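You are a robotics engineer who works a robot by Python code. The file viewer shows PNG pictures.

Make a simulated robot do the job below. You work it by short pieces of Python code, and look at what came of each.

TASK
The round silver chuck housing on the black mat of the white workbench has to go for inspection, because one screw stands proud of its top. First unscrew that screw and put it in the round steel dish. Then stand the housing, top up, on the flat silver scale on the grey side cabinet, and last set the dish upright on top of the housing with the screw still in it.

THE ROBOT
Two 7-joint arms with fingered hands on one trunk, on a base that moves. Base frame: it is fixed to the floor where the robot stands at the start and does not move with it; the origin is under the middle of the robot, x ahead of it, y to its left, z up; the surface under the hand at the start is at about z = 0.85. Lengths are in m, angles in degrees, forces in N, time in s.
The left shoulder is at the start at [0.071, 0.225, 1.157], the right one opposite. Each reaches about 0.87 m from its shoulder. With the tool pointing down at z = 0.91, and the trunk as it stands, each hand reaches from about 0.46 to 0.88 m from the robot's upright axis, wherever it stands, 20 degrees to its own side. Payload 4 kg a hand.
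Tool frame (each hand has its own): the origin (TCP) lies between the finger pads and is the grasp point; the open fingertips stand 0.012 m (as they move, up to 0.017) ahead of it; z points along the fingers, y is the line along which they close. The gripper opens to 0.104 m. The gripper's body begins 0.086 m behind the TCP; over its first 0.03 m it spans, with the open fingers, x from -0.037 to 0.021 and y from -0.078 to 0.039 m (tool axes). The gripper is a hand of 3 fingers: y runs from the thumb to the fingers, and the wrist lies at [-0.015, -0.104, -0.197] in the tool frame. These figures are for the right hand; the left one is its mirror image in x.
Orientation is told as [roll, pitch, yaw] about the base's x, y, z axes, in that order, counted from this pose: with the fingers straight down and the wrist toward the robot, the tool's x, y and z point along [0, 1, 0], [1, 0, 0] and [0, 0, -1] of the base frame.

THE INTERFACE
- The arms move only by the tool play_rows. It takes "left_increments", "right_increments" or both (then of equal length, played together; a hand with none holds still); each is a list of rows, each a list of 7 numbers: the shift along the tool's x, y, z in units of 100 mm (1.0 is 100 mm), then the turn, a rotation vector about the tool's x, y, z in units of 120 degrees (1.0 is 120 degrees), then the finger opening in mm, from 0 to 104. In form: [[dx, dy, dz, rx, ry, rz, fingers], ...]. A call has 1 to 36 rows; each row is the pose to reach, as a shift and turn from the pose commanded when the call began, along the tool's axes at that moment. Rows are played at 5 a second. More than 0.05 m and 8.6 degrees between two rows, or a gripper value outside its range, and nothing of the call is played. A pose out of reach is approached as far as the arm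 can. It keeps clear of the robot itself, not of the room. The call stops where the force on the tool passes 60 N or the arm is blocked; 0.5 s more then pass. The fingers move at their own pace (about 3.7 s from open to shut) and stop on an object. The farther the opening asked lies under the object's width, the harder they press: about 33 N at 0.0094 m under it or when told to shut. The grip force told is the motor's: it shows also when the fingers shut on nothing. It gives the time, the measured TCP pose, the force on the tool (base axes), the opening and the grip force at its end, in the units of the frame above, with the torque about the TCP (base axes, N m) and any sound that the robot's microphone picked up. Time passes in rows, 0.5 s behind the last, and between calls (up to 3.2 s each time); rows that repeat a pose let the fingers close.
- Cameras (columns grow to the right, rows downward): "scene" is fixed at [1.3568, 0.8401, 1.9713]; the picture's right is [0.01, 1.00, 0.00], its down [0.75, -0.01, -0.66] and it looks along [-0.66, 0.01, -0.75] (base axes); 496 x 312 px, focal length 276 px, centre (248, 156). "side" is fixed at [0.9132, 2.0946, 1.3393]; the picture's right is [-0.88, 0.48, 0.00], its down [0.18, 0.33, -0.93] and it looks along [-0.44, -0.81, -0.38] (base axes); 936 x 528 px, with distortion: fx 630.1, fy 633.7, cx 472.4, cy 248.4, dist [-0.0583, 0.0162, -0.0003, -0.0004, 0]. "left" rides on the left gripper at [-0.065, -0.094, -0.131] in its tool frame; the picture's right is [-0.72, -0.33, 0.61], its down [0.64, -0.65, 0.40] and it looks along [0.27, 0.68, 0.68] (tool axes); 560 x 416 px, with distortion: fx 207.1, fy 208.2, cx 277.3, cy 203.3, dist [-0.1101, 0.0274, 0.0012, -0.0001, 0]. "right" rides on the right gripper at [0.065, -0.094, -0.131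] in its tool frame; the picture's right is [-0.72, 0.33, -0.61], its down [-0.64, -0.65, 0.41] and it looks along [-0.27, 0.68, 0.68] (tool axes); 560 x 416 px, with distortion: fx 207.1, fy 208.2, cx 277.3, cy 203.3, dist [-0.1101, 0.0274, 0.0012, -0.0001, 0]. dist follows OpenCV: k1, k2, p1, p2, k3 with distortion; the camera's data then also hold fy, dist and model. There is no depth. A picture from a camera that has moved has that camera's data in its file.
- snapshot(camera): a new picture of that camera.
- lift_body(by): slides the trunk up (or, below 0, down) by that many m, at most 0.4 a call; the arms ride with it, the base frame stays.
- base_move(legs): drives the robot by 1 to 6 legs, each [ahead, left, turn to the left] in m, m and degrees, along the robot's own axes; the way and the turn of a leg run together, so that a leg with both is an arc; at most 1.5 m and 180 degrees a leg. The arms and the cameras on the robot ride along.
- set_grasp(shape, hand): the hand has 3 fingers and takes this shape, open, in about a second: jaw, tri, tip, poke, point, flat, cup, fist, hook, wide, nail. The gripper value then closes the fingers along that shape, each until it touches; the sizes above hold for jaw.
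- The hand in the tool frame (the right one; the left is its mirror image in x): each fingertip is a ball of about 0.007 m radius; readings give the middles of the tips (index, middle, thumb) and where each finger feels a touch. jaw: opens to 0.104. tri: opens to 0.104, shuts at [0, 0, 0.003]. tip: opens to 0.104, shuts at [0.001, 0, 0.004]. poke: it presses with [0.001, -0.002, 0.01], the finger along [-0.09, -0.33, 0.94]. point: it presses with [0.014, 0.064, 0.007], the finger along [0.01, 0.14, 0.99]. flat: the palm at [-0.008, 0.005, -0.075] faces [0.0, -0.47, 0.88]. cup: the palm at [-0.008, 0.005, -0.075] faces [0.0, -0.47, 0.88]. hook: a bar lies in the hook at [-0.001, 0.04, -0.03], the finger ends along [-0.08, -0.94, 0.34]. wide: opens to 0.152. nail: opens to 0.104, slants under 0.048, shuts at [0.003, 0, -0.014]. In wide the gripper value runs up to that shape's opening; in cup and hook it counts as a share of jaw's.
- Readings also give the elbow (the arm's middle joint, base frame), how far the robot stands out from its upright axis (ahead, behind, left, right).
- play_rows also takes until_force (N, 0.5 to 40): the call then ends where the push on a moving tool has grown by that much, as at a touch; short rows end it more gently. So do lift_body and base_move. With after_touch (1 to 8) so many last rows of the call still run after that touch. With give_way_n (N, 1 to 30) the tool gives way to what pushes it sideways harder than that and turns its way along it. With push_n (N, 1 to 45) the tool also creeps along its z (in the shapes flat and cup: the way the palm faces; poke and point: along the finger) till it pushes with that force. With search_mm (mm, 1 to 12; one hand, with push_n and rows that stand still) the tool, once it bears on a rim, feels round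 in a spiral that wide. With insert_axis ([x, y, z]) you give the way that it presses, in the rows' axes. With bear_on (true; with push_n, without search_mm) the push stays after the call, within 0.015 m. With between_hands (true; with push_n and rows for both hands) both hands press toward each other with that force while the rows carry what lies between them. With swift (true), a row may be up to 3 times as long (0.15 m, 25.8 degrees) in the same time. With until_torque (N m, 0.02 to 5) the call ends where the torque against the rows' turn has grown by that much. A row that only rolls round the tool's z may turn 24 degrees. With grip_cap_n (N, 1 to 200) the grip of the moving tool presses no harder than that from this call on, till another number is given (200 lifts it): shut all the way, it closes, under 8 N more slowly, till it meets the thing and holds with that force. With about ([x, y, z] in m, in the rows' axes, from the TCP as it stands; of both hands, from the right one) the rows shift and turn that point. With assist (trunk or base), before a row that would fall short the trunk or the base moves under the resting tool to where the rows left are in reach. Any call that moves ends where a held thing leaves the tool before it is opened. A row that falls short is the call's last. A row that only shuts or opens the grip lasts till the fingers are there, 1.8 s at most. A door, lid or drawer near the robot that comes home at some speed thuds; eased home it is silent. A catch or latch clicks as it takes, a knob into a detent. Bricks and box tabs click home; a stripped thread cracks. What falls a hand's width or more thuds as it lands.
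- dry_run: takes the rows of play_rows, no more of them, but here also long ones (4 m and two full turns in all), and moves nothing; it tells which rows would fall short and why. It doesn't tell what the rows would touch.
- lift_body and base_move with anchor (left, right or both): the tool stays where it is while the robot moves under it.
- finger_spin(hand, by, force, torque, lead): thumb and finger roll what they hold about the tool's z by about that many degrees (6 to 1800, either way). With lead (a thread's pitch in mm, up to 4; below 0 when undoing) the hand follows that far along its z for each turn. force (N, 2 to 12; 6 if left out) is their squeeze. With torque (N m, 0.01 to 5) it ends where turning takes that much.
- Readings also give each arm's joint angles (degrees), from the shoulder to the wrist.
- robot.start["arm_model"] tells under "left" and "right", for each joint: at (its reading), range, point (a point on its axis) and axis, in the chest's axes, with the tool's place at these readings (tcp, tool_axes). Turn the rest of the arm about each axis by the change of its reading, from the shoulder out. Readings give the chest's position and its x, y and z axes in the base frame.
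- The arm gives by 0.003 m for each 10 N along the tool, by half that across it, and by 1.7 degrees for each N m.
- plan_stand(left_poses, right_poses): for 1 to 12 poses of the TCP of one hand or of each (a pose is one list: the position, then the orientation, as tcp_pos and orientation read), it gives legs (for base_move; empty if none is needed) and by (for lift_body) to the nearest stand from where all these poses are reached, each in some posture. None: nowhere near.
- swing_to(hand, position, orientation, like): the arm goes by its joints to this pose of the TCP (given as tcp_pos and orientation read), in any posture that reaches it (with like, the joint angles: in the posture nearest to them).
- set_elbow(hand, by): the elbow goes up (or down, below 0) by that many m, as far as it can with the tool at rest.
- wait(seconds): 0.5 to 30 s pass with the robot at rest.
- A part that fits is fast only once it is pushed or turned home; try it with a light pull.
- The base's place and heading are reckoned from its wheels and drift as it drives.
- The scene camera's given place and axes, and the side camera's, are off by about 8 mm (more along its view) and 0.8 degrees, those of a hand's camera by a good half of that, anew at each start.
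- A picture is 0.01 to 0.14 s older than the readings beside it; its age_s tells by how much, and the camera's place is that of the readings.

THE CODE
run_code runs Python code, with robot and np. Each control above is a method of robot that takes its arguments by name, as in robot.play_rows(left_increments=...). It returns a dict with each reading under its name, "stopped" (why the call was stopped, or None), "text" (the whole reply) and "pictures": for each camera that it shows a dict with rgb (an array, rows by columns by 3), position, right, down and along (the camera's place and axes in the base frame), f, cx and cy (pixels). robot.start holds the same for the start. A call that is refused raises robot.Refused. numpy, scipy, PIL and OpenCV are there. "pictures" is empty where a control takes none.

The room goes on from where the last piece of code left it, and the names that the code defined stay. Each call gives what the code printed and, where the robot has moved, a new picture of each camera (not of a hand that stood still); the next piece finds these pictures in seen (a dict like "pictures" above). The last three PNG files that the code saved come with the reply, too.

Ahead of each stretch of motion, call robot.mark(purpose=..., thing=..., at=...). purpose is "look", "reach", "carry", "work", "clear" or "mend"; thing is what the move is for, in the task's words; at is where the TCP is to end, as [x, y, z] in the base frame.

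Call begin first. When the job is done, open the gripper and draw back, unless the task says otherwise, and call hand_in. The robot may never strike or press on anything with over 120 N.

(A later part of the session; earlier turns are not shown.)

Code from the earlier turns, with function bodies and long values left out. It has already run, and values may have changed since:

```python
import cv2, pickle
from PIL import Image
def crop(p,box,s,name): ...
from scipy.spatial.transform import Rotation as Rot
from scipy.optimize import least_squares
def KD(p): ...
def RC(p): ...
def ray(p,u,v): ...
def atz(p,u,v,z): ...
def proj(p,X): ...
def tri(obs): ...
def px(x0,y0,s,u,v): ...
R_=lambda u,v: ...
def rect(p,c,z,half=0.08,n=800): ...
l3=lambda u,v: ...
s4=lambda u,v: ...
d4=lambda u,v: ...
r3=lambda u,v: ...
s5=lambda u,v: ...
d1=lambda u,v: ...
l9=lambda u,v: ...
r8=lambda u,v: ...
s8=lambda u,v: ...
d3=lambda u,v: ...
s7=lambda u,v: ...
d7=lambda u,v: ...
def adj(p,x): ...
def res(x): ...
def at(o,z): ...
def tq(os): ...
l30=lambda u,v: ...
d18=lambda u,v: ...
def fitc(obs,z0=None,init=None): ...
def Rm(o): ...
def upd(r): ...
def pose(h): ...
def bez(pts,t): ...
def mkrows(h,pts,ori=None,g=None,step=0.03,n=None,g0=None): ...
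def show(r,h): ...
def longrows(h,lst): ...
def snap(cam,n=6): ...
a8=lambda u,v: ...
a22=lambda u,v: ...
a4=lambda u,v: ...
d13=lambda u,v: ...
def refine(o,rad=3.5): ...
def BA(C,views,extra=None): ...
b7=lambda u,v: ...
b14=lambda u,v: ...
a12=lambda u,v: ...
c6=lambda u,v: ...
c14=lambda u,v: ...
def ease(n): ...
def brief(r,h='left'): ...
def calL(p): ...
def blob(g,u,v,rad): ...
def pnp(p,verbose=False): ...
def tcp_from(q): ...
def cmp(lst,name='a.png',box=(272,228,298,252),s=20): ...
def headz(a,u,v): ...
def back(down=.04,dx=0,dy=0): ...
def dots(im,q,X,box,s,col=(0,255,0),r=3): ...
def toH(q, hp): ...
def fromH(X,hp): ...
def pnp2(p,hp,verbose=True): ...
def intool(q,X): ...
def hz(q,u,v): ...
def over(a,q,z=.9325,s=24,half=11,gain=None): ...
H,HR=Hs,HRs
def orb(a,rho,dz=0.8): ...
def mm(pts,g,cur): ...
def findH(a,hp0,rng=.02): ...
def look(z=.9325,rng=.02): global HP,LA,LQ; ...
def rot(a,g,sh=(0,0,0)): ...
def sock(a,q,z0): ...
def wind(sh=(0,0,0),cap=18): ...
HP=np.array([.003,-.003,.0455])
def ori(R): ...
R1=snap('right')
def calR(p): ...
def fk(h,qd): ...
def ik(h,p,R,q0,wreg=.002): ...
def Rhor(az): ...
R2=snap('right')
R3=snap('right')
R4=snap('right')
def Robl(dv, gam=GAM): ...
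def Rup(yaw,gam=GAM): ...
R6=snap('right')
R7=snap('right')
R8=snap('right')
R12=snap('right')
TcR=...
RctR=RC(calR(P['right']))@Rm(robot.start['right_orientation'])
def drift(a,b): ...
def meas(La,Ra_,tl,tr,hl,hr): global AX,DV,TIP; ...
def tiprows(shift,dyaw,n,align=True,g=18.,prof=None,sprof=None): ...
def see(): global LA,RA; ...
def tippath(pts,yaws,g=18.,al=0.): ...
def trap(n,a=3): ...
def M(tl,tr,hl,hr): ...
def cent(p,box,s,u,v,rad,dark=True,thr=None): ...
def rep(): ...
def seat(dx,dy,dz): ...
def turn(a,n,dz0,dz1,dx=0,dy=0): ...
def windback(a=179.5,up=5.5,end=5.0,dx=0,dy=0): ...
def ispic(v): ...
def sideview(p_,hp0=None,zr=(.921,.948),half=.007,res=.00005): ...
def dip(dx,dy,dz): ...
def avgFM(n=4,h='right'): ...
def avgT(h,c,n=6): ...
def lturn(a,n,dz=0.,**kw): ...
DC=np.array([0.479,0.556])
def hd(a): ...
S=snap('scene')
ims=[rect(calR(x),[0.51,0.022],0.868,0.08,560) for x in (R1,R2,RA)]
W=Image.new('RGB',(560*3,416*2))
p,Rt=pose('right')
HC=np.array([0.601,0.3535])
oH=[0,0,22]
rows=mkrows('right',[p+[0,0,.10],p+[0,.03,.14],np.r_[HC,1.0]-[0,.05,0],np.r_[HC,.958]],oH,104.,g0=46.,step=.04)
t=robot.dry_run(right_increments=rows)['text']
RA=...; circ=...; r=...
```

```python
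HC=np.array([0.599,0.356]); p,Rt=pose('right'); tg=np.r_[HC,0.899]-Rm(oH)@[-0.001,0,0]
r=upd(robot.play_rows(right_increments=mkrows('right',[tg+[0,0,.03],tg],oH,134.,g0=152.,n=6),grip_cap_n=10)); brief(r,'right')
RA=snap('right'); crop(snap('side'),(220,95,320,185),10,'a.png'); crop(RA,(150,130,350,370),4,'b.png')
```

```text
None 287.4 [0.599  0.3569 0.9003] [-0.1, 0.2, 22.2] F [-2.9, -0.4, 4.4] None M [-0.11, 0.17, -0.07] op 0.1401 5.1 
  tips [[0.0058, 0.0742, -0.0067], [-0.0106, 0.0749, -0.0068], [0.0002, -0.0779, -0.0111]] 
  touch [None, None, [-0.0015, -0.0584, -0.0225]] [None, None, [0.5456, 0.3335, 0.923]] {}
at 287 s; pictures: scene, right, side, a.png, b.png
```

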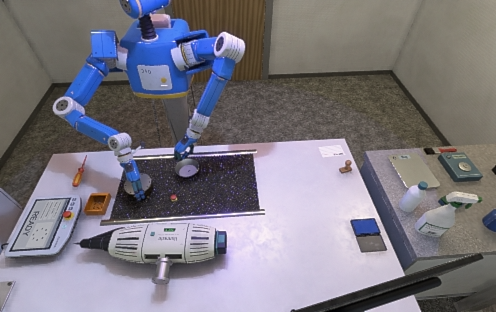

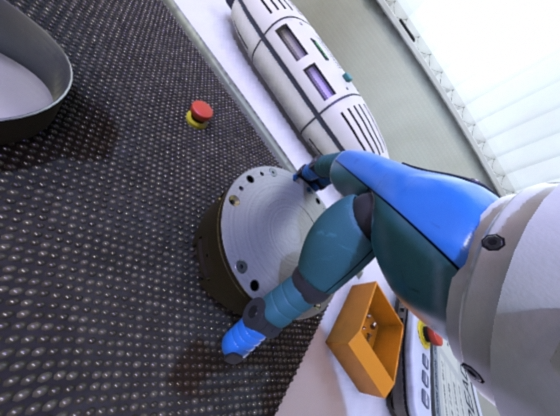

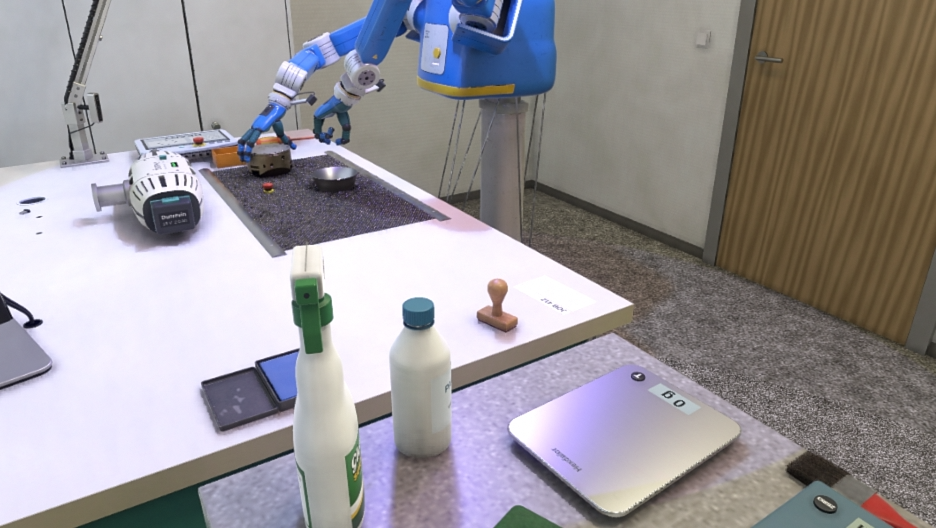

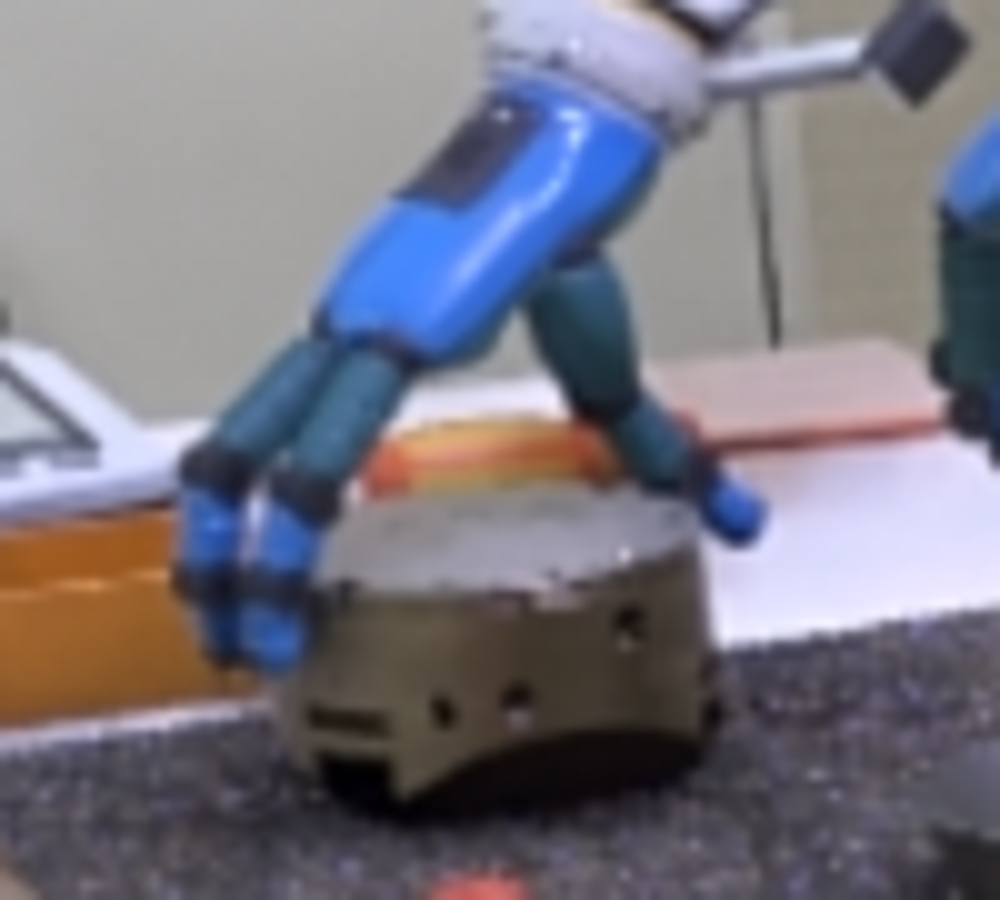

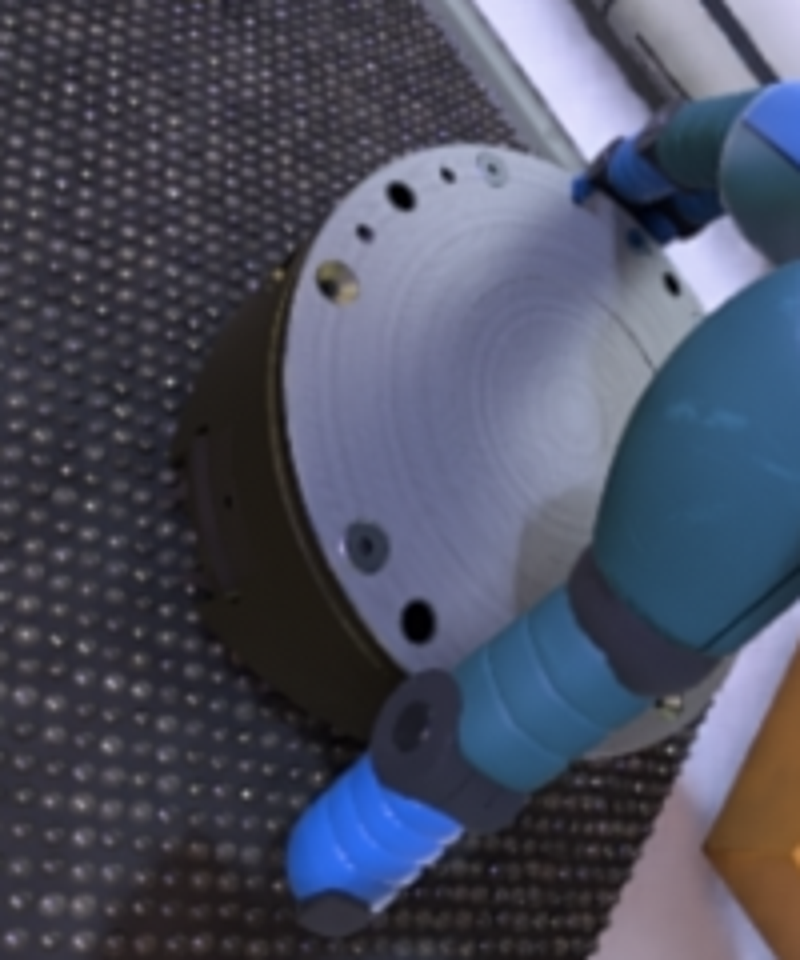

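```python
oH=[0,7,22]; HT=np.array([-0.001,0.0116,-0.0175]); tg=np.r_[HC,0.9241]-Rm(oH)@HT; print(tg)
p,Rt=pose('right')
rows=mkrows('right',[p+[0,0,.006],tg],oH,152.,n=4)
r=upd(robot.play_rows(right_increments=rows)); brief(r,'right')
r=upd(robot.play_rows(right_increments=[[0,0,0,0,0,0,100.]]*3,grip_cap_n=25)); brief(r,'right')
RA=snap('right'); crop(snap('side'),(220,95,320,185),10,'a.png'); crop(RA,(150,130,350,370),4,'b.png'); HG0=RA
```

```text
[0.586  0.3518 0.9081]
None 288.6 [0.5856 0.3502 0.9077] [0.2, 6.8, 22.0] F [0.3, -0.3, -0.4] None M [0.04, -0.02, 0.01] op 0.1516 0.1 
  tips [[0.0061, 0.0829, -0.0143], [-0.0111, 0.0828, -0.0122], [0.0003, -0.0838, -0.0152]] 
  touch None  {}
None 291.2 [0.5888 0.3531 0.9067] [0.2, 6.0, 22.1] F [4.8, 2.3, 0.6] [2.88, 1.09, 0.5] M [0.21, -0.35, 0.03] op 0.1331 25.3 
  tips [[0.006, 0.0744, -0.009], [-0.0106, 0.0742, -0.0061], [-0.0001, -0.0552, 0.0007]] 
  touch [[0.0071, 0.0673, -0.0242], [-0.0109, 0.0688, -0.0062], [-0.0005, -0.0498, -0.0101]] [[0.6505, 0.3857, 0.9238], [0.6569, 0.369, 0.9056], [0.5441, 0.3344, 0.9219]] {}
at 291 s; pictures: scene, right, side, a.png, b.png
```

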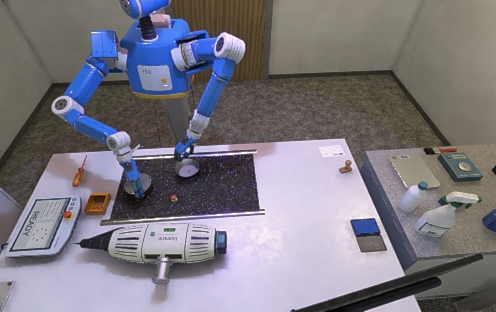

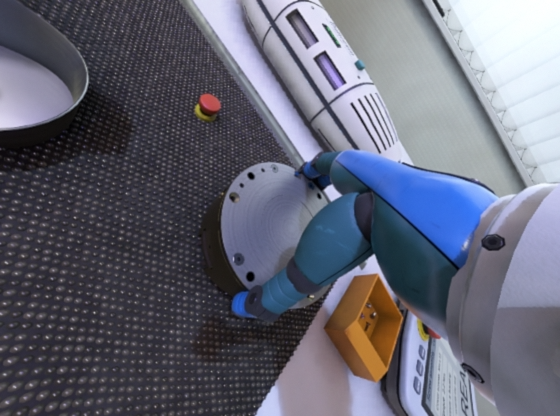

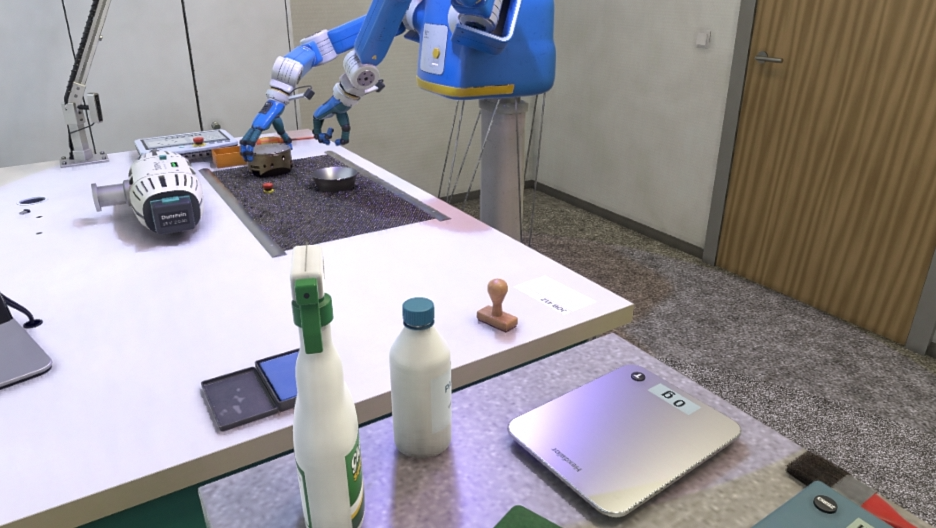

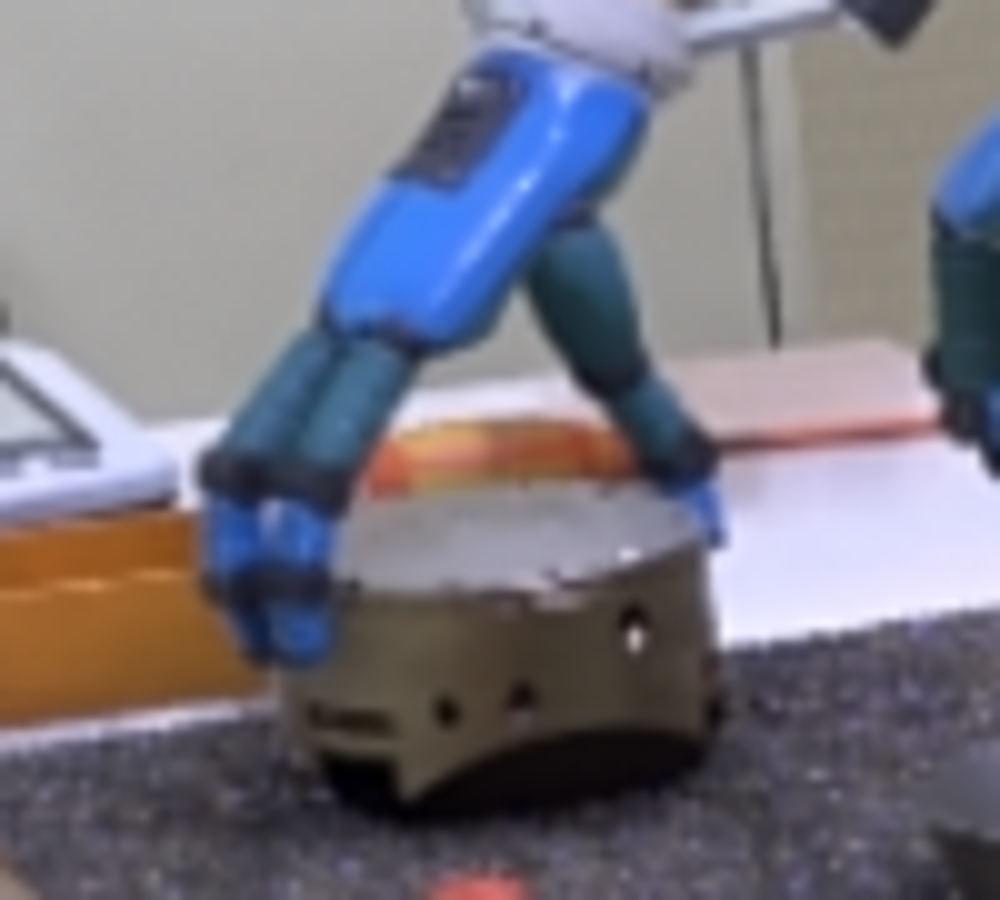

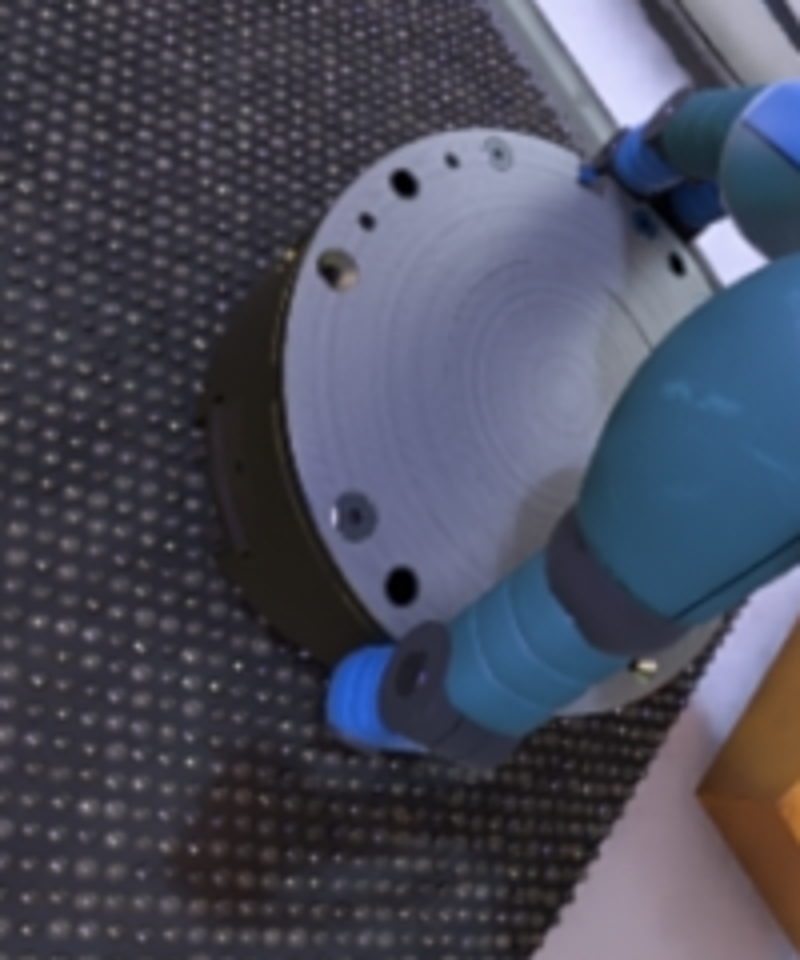

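```python
p,Rt=pose('right'); robot.mark(purpose='carry',thing='chuck housing',at=[float(v) for v in p+[0,0,.016]])
r=upd(robot.play_rows(right_increments=mkrows('right',[p+[0,0,.016]],None,100.,n=4),grip_cap_n=32)); brief(r,'right'); HG1=snap('right')
robot.mark(purpose='reach',thing='steel dish',at=[0.473,0.564,0.873])
r=upd(robot.set_grasp(shape='wide',hand='left')); brief(r,'right'); brief(r,'left'); HG2=snap('right'); LA=snap('left')
crop(snap('side'),(220,95,385,200),7,'a.png')
W=Image.new('RGB',(1500,600))
for i,x in enumerate((HG0,HG1,HG2)): W.paste(Image.fromarray(x['rgb']).crop((190,150,340,330)).resize((500,600),Image.BICUBIC),(500*i,0))
W.save('b.png'); Image.fromarray(np.hstack([circ(calL(LA),DC,.887,.0587),circ(calL(LA),DC,.853,.044)])).save('c.png')
```

```text
None 292.5 [0.5858 0.3518 0.9185] [0.1, 7.1, 22.1] F [-0.3, 0.1, -13.5] None M [-0.03, 0.1, 0.0] op 0.1277 32.3 
  tips [[0.0067, 0.0712, -0.0056], [-0.0114, 0.0703, -0.0043], [-0.0002, -0.0562, 0.0009]] 
  touch [[0.0064, 0.0661, -0.0071], [-0.0114, 0.0671, -0.0036], [-0.0001, -0.0519, -0.0044]] [[0.645, 0.3827, 0.9174], [0.6522, 0.3664, 0.9138], [0.5386, 0.3325, 0.9293]] {}
None 293.4 [0.5861 0.3519 0.9189] [0.1, 7.1, 22.1] F [-0.2, 0.0, -13.8] None M [-0.01, 0.12, 0.01] op 0.1265 32.0 
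  tips [[0.0077, 0.0704, -0.0072], [-0.0112, 0.0721, -0.0054], [0.0001, -0.055, 0.001]] 
  touch [[0.0062, 0.0668, -0.0086], [-0.0104, 0.0675, -0.0039], [0.0007, -0.0515, -0.005]] [[0.6462, 0.383, 0.9192], [0.6525, 0.3676, 0.9144], [0.5391, 0.3335, 0.9302]] {}
None 293.4 [0.4775 0.5615 0.9539] [0.1, 0.2, -47.9] F [-0.9, -0.1, 1.5] None M [-0.04, -0.02, -0.01] op 0.1475 0.0 
  tips [[-0.0049, 0.0807, -0.0129], [0.0109, 0.0807, -0.0123], [0.0011, -0.0803, -0.0125]] 
  touch None  {}
at 293 s; pictures: scene, right, left, side, a.png, b.png, c.png
```

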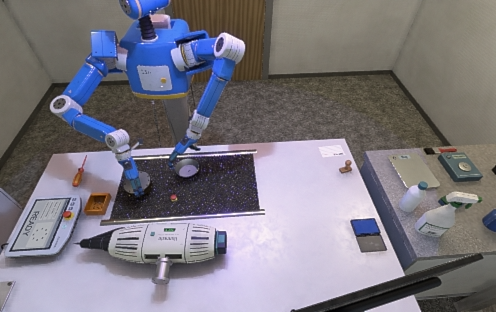

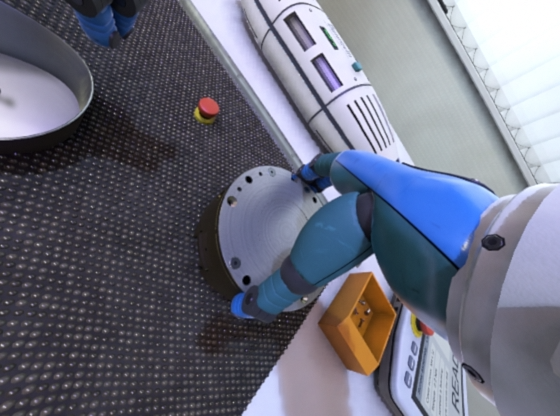

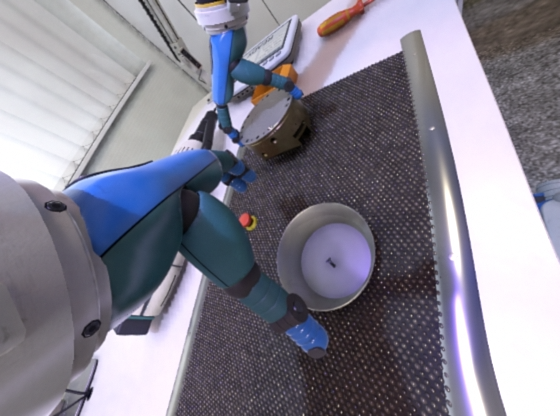

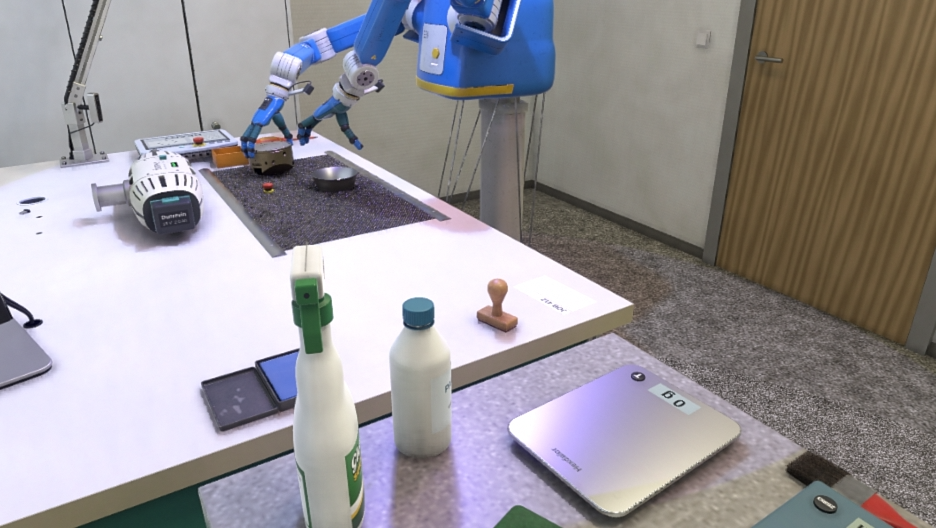

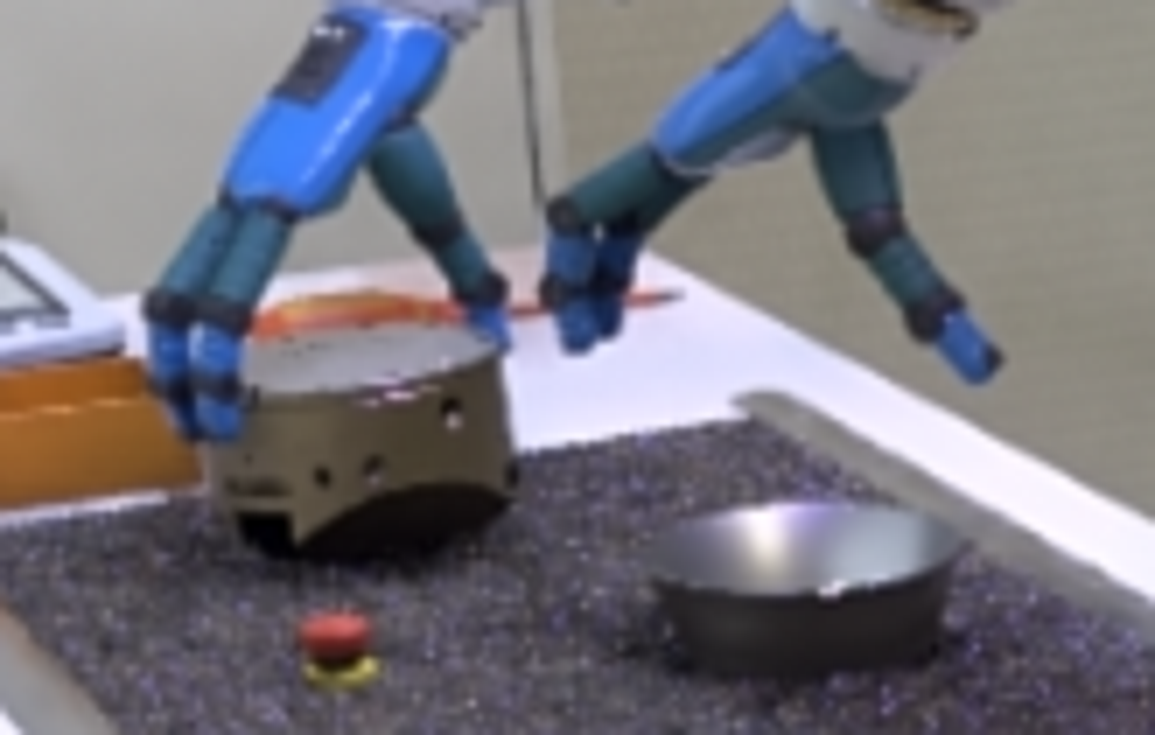

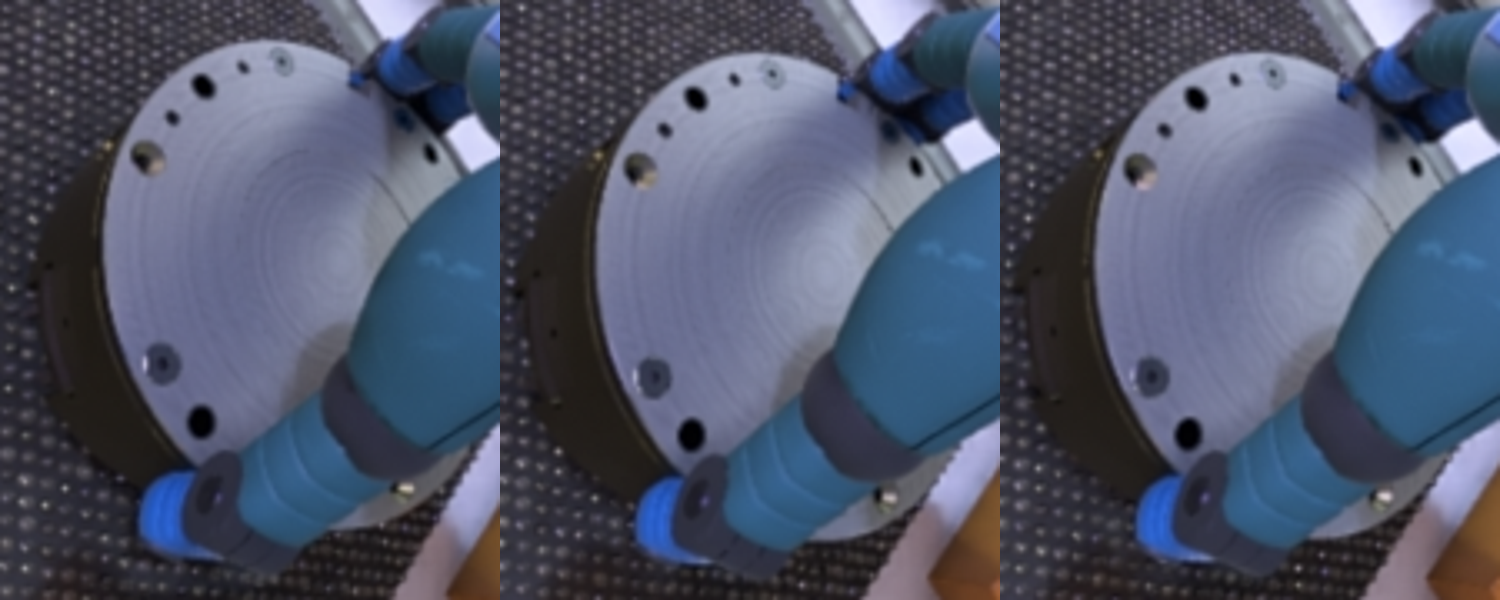

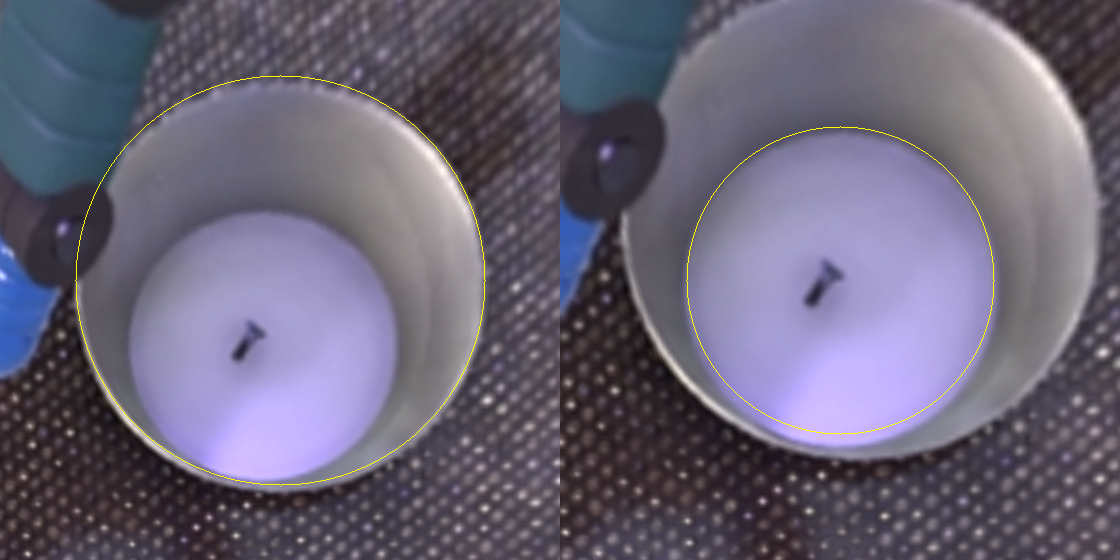

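```python
HI=[5,6,7,4,0]; RADS=[5,3,3,5.5,4]
def blobc(p_,c,rad):
    g=p_['rgb'].astype(float).mean(2); yy,xx=np.mgrid[:g.shape[0],:g.shape[1]]; c=np.array(c,float)
    for it in range(6):
        d=np.hypot(xx-c[0],yy-c[1]); bg=np.median(g[(d>rad)&(d<rad+1.5)]); w=np.clip(.8*bg-g,0,None)*np.clip(rad+.5-d,0,1); c=np.array([(w*xx).sum(),(w*yy).sum()])/w.sum()
    return c
c_=least_squares(lambda x: np.hypot(*(H[:6,:2]-x[:2]).T)-x[2],[.597,.356,.05]).x; HC0=np.r_[c_[:2],0.9241]; print(c_)
def hpose(p_,guess,rel=True):
    uv=np.array([blobc(p_,g_,rd) for g_,rd in zip(guess,RADS)]); q_=calR(p_); X=H[HI]-HC0; X[:,2]=0
    c0=q_['position']+.17*np.array(q_['along'])
    s=least_squares(lambda x:(proj(q_,Rot.from_rotvec(x[3:]).apply(X)+x[:3])-uv).ravel(),np.r_[c0,0,0,0])
    Rh=Rot.from_rotvec(s.x[3:]).as_matrix(); ct=RctR.T@(RC(q_)@(s.x[:3]-q_['position'])-TcR); nt=RctR.T@RC(q_)@Rh[:,2]
    low=s.x[2]-.074*Rh[2,2]-.0587*np.hypot(*Rh[:2,2])
    print('top',s.x[:3].round(4),'normal',Rh[:,2].round(3),'lowest',round(low,4),'| in tool',ct.round(4),nt.round(3),'err',np.abs(s.fun).max().round(2)); return uv,s.x[:3],Rh[:,2],ct,nt
g0=[px(190,150,10/3,*a) for a in [(203,86),(243,67),(172,117),(201,422),(431,153)]]
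g2=[px(190,150,10/3,*a) for a in [(196,98),(235,79),(165,130),(188,435),(415,166)]]
P0=hpose(HG0,g0); P1=hpose(HG1,g2); P2=hpose(HG2,g2)
DC=np.array([0.4772,0.5558])
for yw in (-48,-60,-75):
    oD=[0,5,yw]; DT=np.array([0.001,0.012,-0.0155]); tg=np.r_[DC,0.887]-Rm(oD)@DT; p,Rt=pose('left')
    rows=mkrows('left',[tg+[0,0,.05],tg],oD,152.,n=7); print(yw,tg,robot.dry_run(left_increments=rows)['text'])
```

```text
[0.5968 0.3561 0.0527]
top [0.5996 0.3549 0.9217] normal [ 0.001 -0.012  1.   ] lowest 0.847 | in tool [-0.0023  0.0098 -0.0161] [-0.011 -0.108 -0.994] err 0.12
top [0.5955 0.3521 0.9278] normal [ 0.054 -0.031  0.998] lowest 0.8503 | in tool [-0.0028  0.0076 -0.012 ] [-0.048 -0.086 -0.995] err 0.06
top [0.5961 0.3522 0.9271] normal [ 0.043 -0.046  0.998] lowest 0.8496 | in tool [-0.0028  0.0081 -0.011 ] [-0.057 -0.102 -0.993] err 0.05
-48 [0.4676 0.565  0.8726] every row is in reach
left fingertips at the last pose, as now bent (base frame): [[0.518, 0.501, 0.88], [0.53, 0.512, 0.879], [0.415, 0.625, 0.893]]
-60 [0.4697 0.5668 0.8726] every row is in reach
left fingertips at the last pose, as now bent (base frame): [[0.506, 0.494, 0.88], [0.52, 0.502, 0.879], [0.431, 0.636, 0.893]]
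-75 [0.4728 0.5684 0.8726] every row is in reach
left fingertips at the last pose, as now bent (base frame): [[0.489, 0.489, 0.88], [0.504, 0.493, 0.879], [0.453, 0.645, 0.893]]
at 293 s; pictures: scene, side
```

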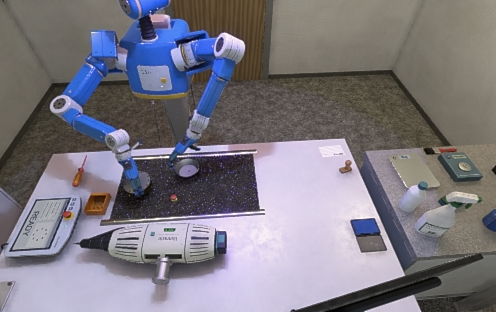

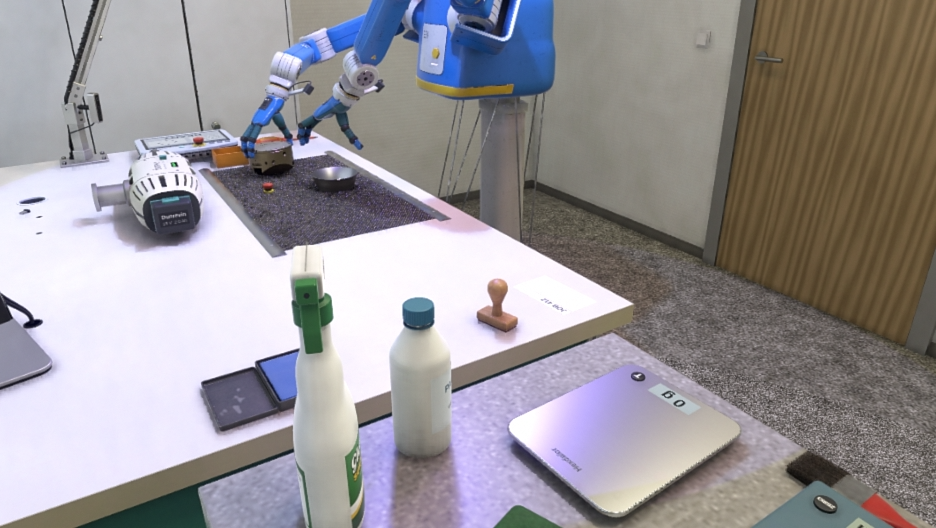

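```python
oD=[0,5,-60]; DT=np.array([0.001,0.012,-0.018]); tg=np.r_[DC,0.887]-Rm(oD)@DT
r=upd(robot.play_rows(left_increments=mkrows('left',[tg+[0,0,.05],tg],oD,152.,n=7))); brief(r,'left')
if r['stopped'] is None and not r['left_touch']:
    r=upd(robot.play_rows(left_increments=[[0,0,0,0,0,0,100.]]*2,grip_cap_n=10)); brief(r,'left')
brief(r,'right'); HG3=snap('right'); P3=hpose(HG3,P2[0]); DG0=snap('left'); crop(snap('side'),(220,95,385,200),7,'a.png')
```

```text
None 296.0 [0.47   0.5654 0.871 ] [0.1, 5.3, -59.9] F [-0.4, -1.0, -0.7] None M [-0.02, -0.01, 0.01] op 0.1521 0.1 
  tips [[-0.0059, 0.0815, -0.0134], [0.0102, 0.0825, -0.0126], [0.0001, -0.0841, -0.0152]] 
  touch None  {}
Traceback (most recent call last):
  File "code130", line 3, in <module>
    if r['stopped'] is None and not r['left_touch']:
                                    ~^^^^^^^^^^^^^^
KeyError: 'left_touch'
at 296 s; pictures: scene, left, side
```

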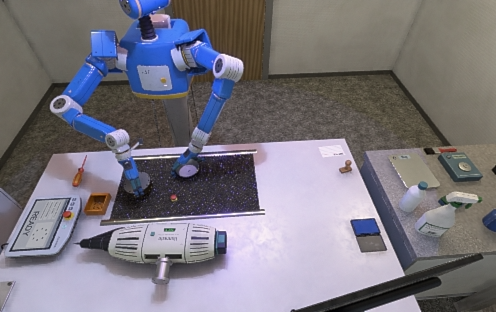

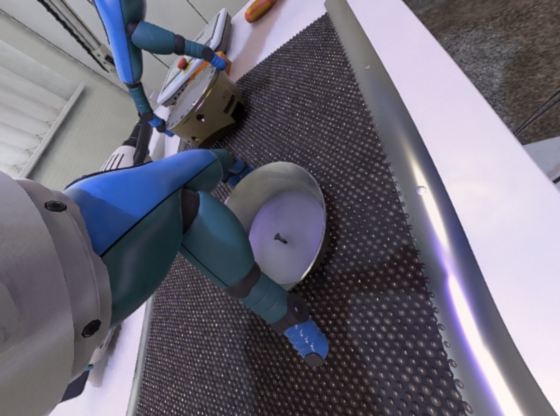

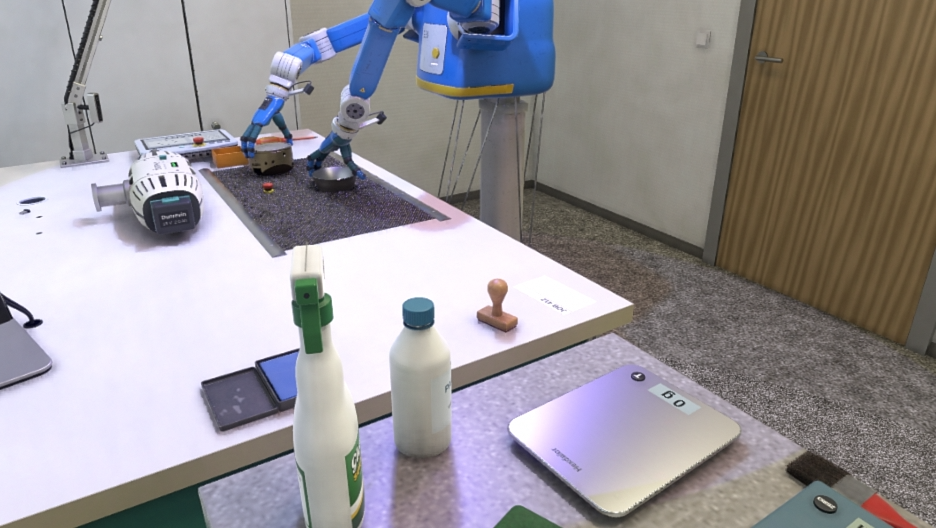

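```python
r=upd(robot.play_rows(left_increments=[[0,0,0,0,0,0,100.]]*2,grip_cap_n=10)); brief(r,'left')
brief(r,'right'); HG3=snap('right'); P3=hpose(HG3,P2[0]); DG0=snap('left'); crop(snap('side'),(220,95,385,200),7,'a.png')
```

```text
None 298.1 [0.4692 0.5666 0.872 ] [0.1, 5.2, -59.9] F [0.2, 0.2, 0.3] [-0.09, 0.26, 0.27] M [-0.02, 0.0, 0.05] op 0.1149 9.8 
  tips [[-0.0061, 0.0661, -0.0031], [0.0114, 0.0568, 0.0032], [-0.001, -0.0614, 0.0001]] 
  touch [[-0.0053, 0.0582, -0.0222], [0.0095, 0.0584, -0.022], [0.0006, -0.0549, -0.0118]] [[0.4947, 0.512, 0.8888], [0.5076, 0.5193, 0.8886], [0.4428, 0.6133, 0.8887]] {}
None 298.1 [0.5859 0.3521 0.9188] [0.1, 7.1, 22.1] F [-0.2, 0.4, -12.2] [0.04, -0.19, -13.18] M [-0.08, 0.15, -0.01] op 0.1251 32.3 
  tips [[0.0076, 0.0732, -0.0073], [-0.0105, 0.0746, -0.0045], [0.0016, -0.0543, 0.0024]] 
  touch [[0.0055, 0.068, -0.0101], [-0.0099, 0.0685, -0.0059], [0.0003, -0.05, -0.003]] [[0.6475, 0.383, 0.9204], [0.6533, 0.3688, 0.9162], [0.5402, 0.3338, 0.928]] {}
top [0.5971 0.3527 0.9252] normal [ 0.02  -0.07   0.997] lowest 0.8471 | in tool [-0.003   0.0096 -0.0093] [-0.072 -0.133 -0.989] err 0.11
at 298 s; pictures: scene, left, side, a.png
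```

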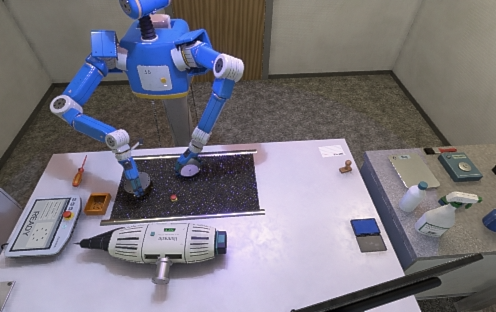

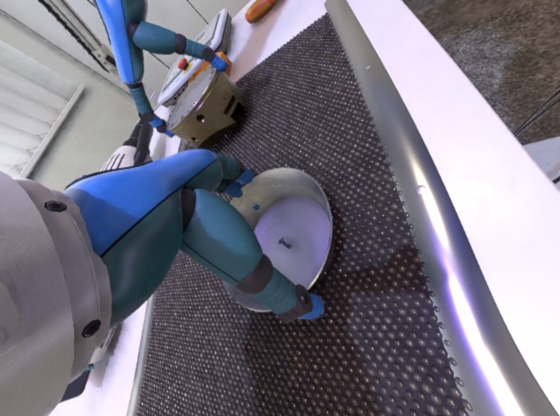

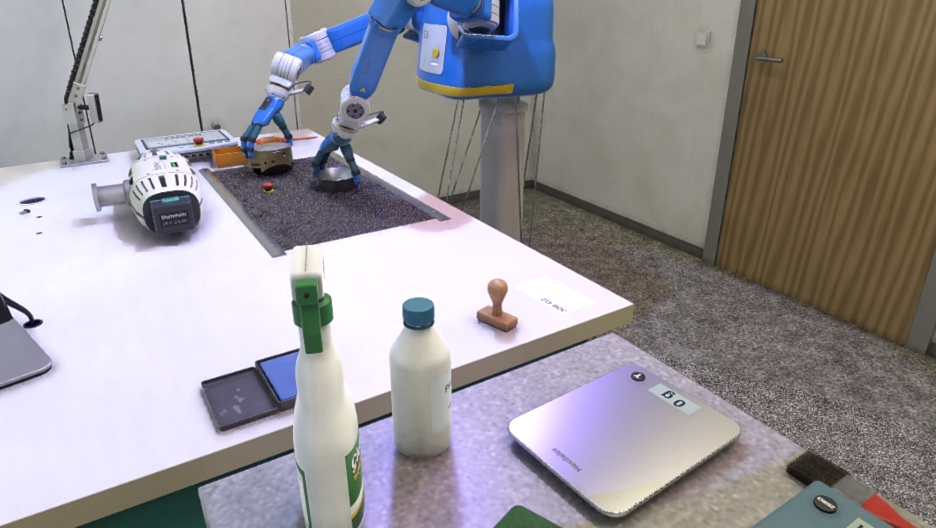

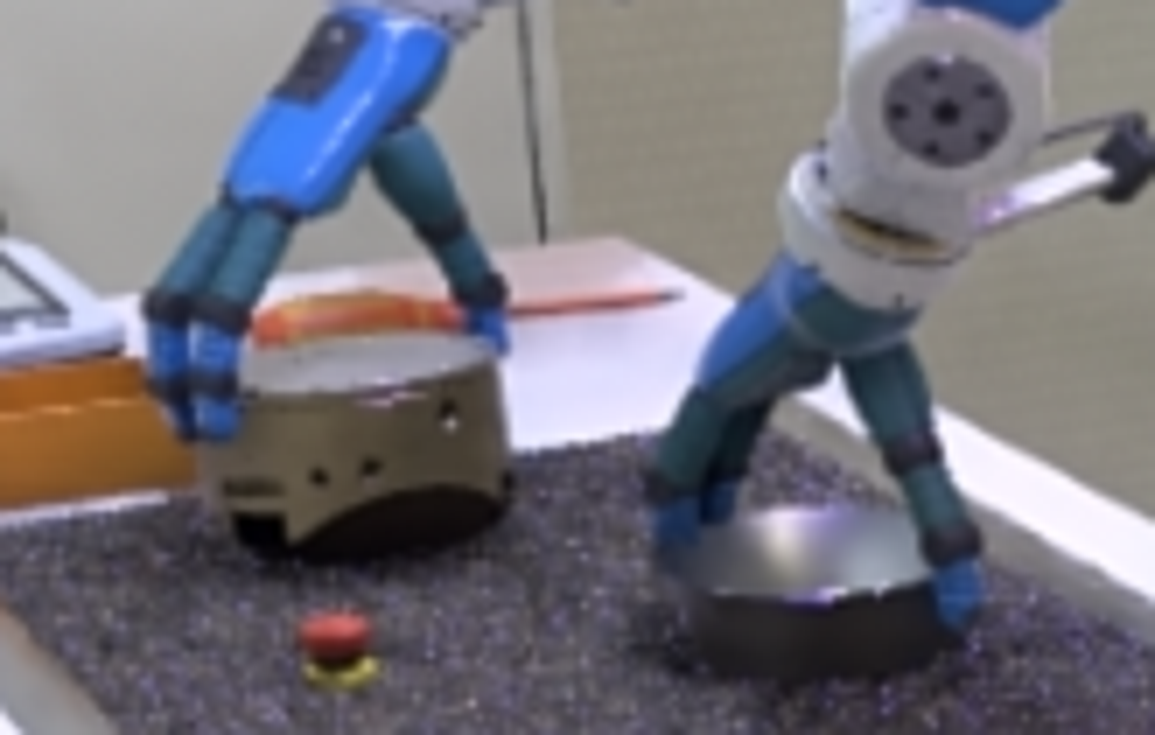

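```python
p,Rt=pose('right'); robot.mark(purpose='mend',thing='chuck housing',at=[0.586,0.35,0.902])
rows=mkrows('right',[p-[0,0,.0105]],None,100.,n=3); rows+=[rows[-1][:6]+[152.]]
r=upd(robot.play_rows(right_increments=rows)); brief(r,'right'); HG4=snap('right')
crop(HG4,(190,150,340,330),5,'a.png'); P4=hpose(HG4,P3[0]); print((P4[0]+.5-[190,150])*5)
```

```text
None 299.9 [0.5864 0.3513 0.9112] [0.1, 6.6, 22.0] F [0.0, 0.6, 0.3] None M [0.02, 0.01, 0.0] op 0.1517 0.0 
  tips [[0.0061, 0.0819, -0.014], [-0.0112, 0.0836, -0.0128], [-0.0009, -0.0824, -0.0149]] 
  touch None  {}
top [0.5977 0.3542 0.9213] normal [ 0.001 -0.004  1.   ] lowest 0.847 | in tool [-0.0018  0.0105 -0.0115] [-0.006 -0.119 -0.993] err 0.04
[[290.0929 139.6435]
 [348.8628 110.5167]
 [242.4032 186.481 ]
 [280.5931 631.9288]
 [629.8688 235.0146]]
at 300 s; pictures: scene, right, side, a.png
```

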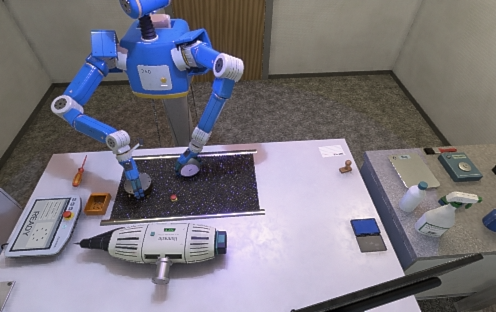

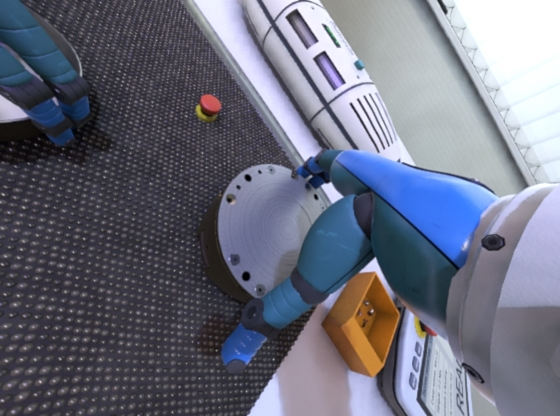

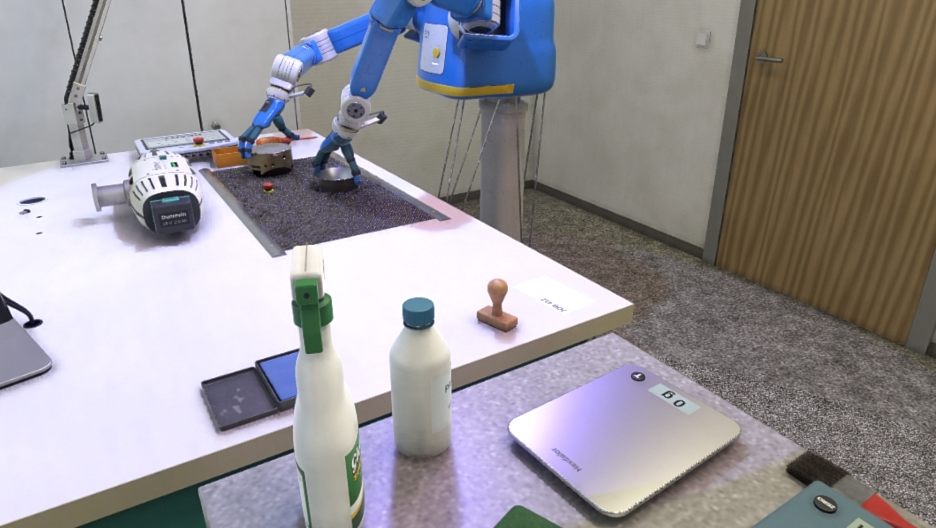

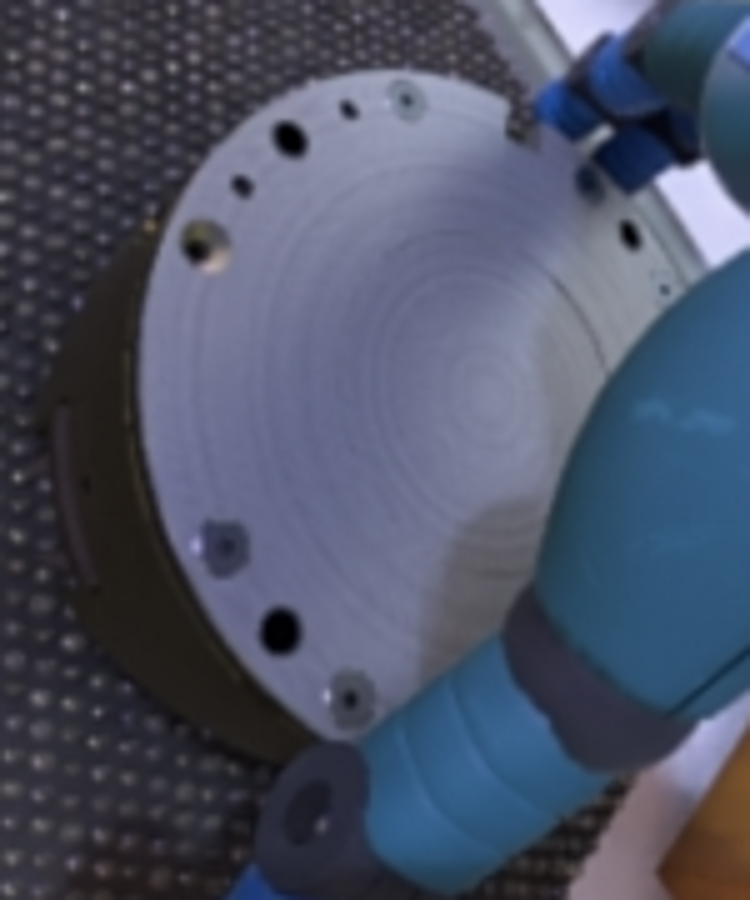

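```python
p,Rt=pose('right'); top=p+Rt@P4[3]; oH=[0,3,22]; HT=np.array([-0.001,0.0135,-0.0225]); tg=top-Rm(oH)@HT; print(tg)
rows=mkrows('right',[tg],oH,152.,n=3); rows+=[rows[-1][:6]+[100.]]*2
r=upd(robot.play_rows(right_increments=rows,grip_cap_n=33)); brief(r,'right'); HG5=snap('right')
def hguess(p_,ct,nt,Rprev=None):
    q_=calR(p_); p,Rt=pose('right'); X=H[HI]-HC0; X[:,2]=0
    return proj(q_,Rot.from_rotvec([0,0,HP[2]]).apply(X)+ct)
P5=hpose(HG5,hguess(HG5,P4[1],None)); crop(snap('side'),(220,95,320,185),10,'a.png'); crop(HG5,(150,130,350,370),4,'b.png')
```

```text
[0.584  0.3495 0.8997]
None 303.4 [0.5839 0.3503 0.9038] [0.1, 2.9, 22.1] F [4.1, 0.8, 3.3] [4.13, 1.24, 3.05] M [0.1, -0.09, 0.05] op 0.1339 32.4 
  tips [[0.006, 0.0745, -0.0086], [-0.0123, 0.0745, -0.0071], [-0.0009, -0.0533, 0.0009]] 
  touch [[0.0067, 0.0693, -0.0234], [-0.0112, 0.0689, -0.0056], [0.0009, -0.0489, -0.0135]] [[0.6466, 0.383, 0.9237], [0.6521, 0.3659, 0.9059], [0.539, 0.333, 0.9198]] {}
top [0.5973 0.3536 0.9205] normal [-0.011 -0.027  1.   ] lowest 0.8448 | in tool [-0.0013  0.0119 -0.0176] [-0.021 -0.072 -0.997] err 0.34
at 303 s; pictures: scene, right, side, a.png, b.png
```

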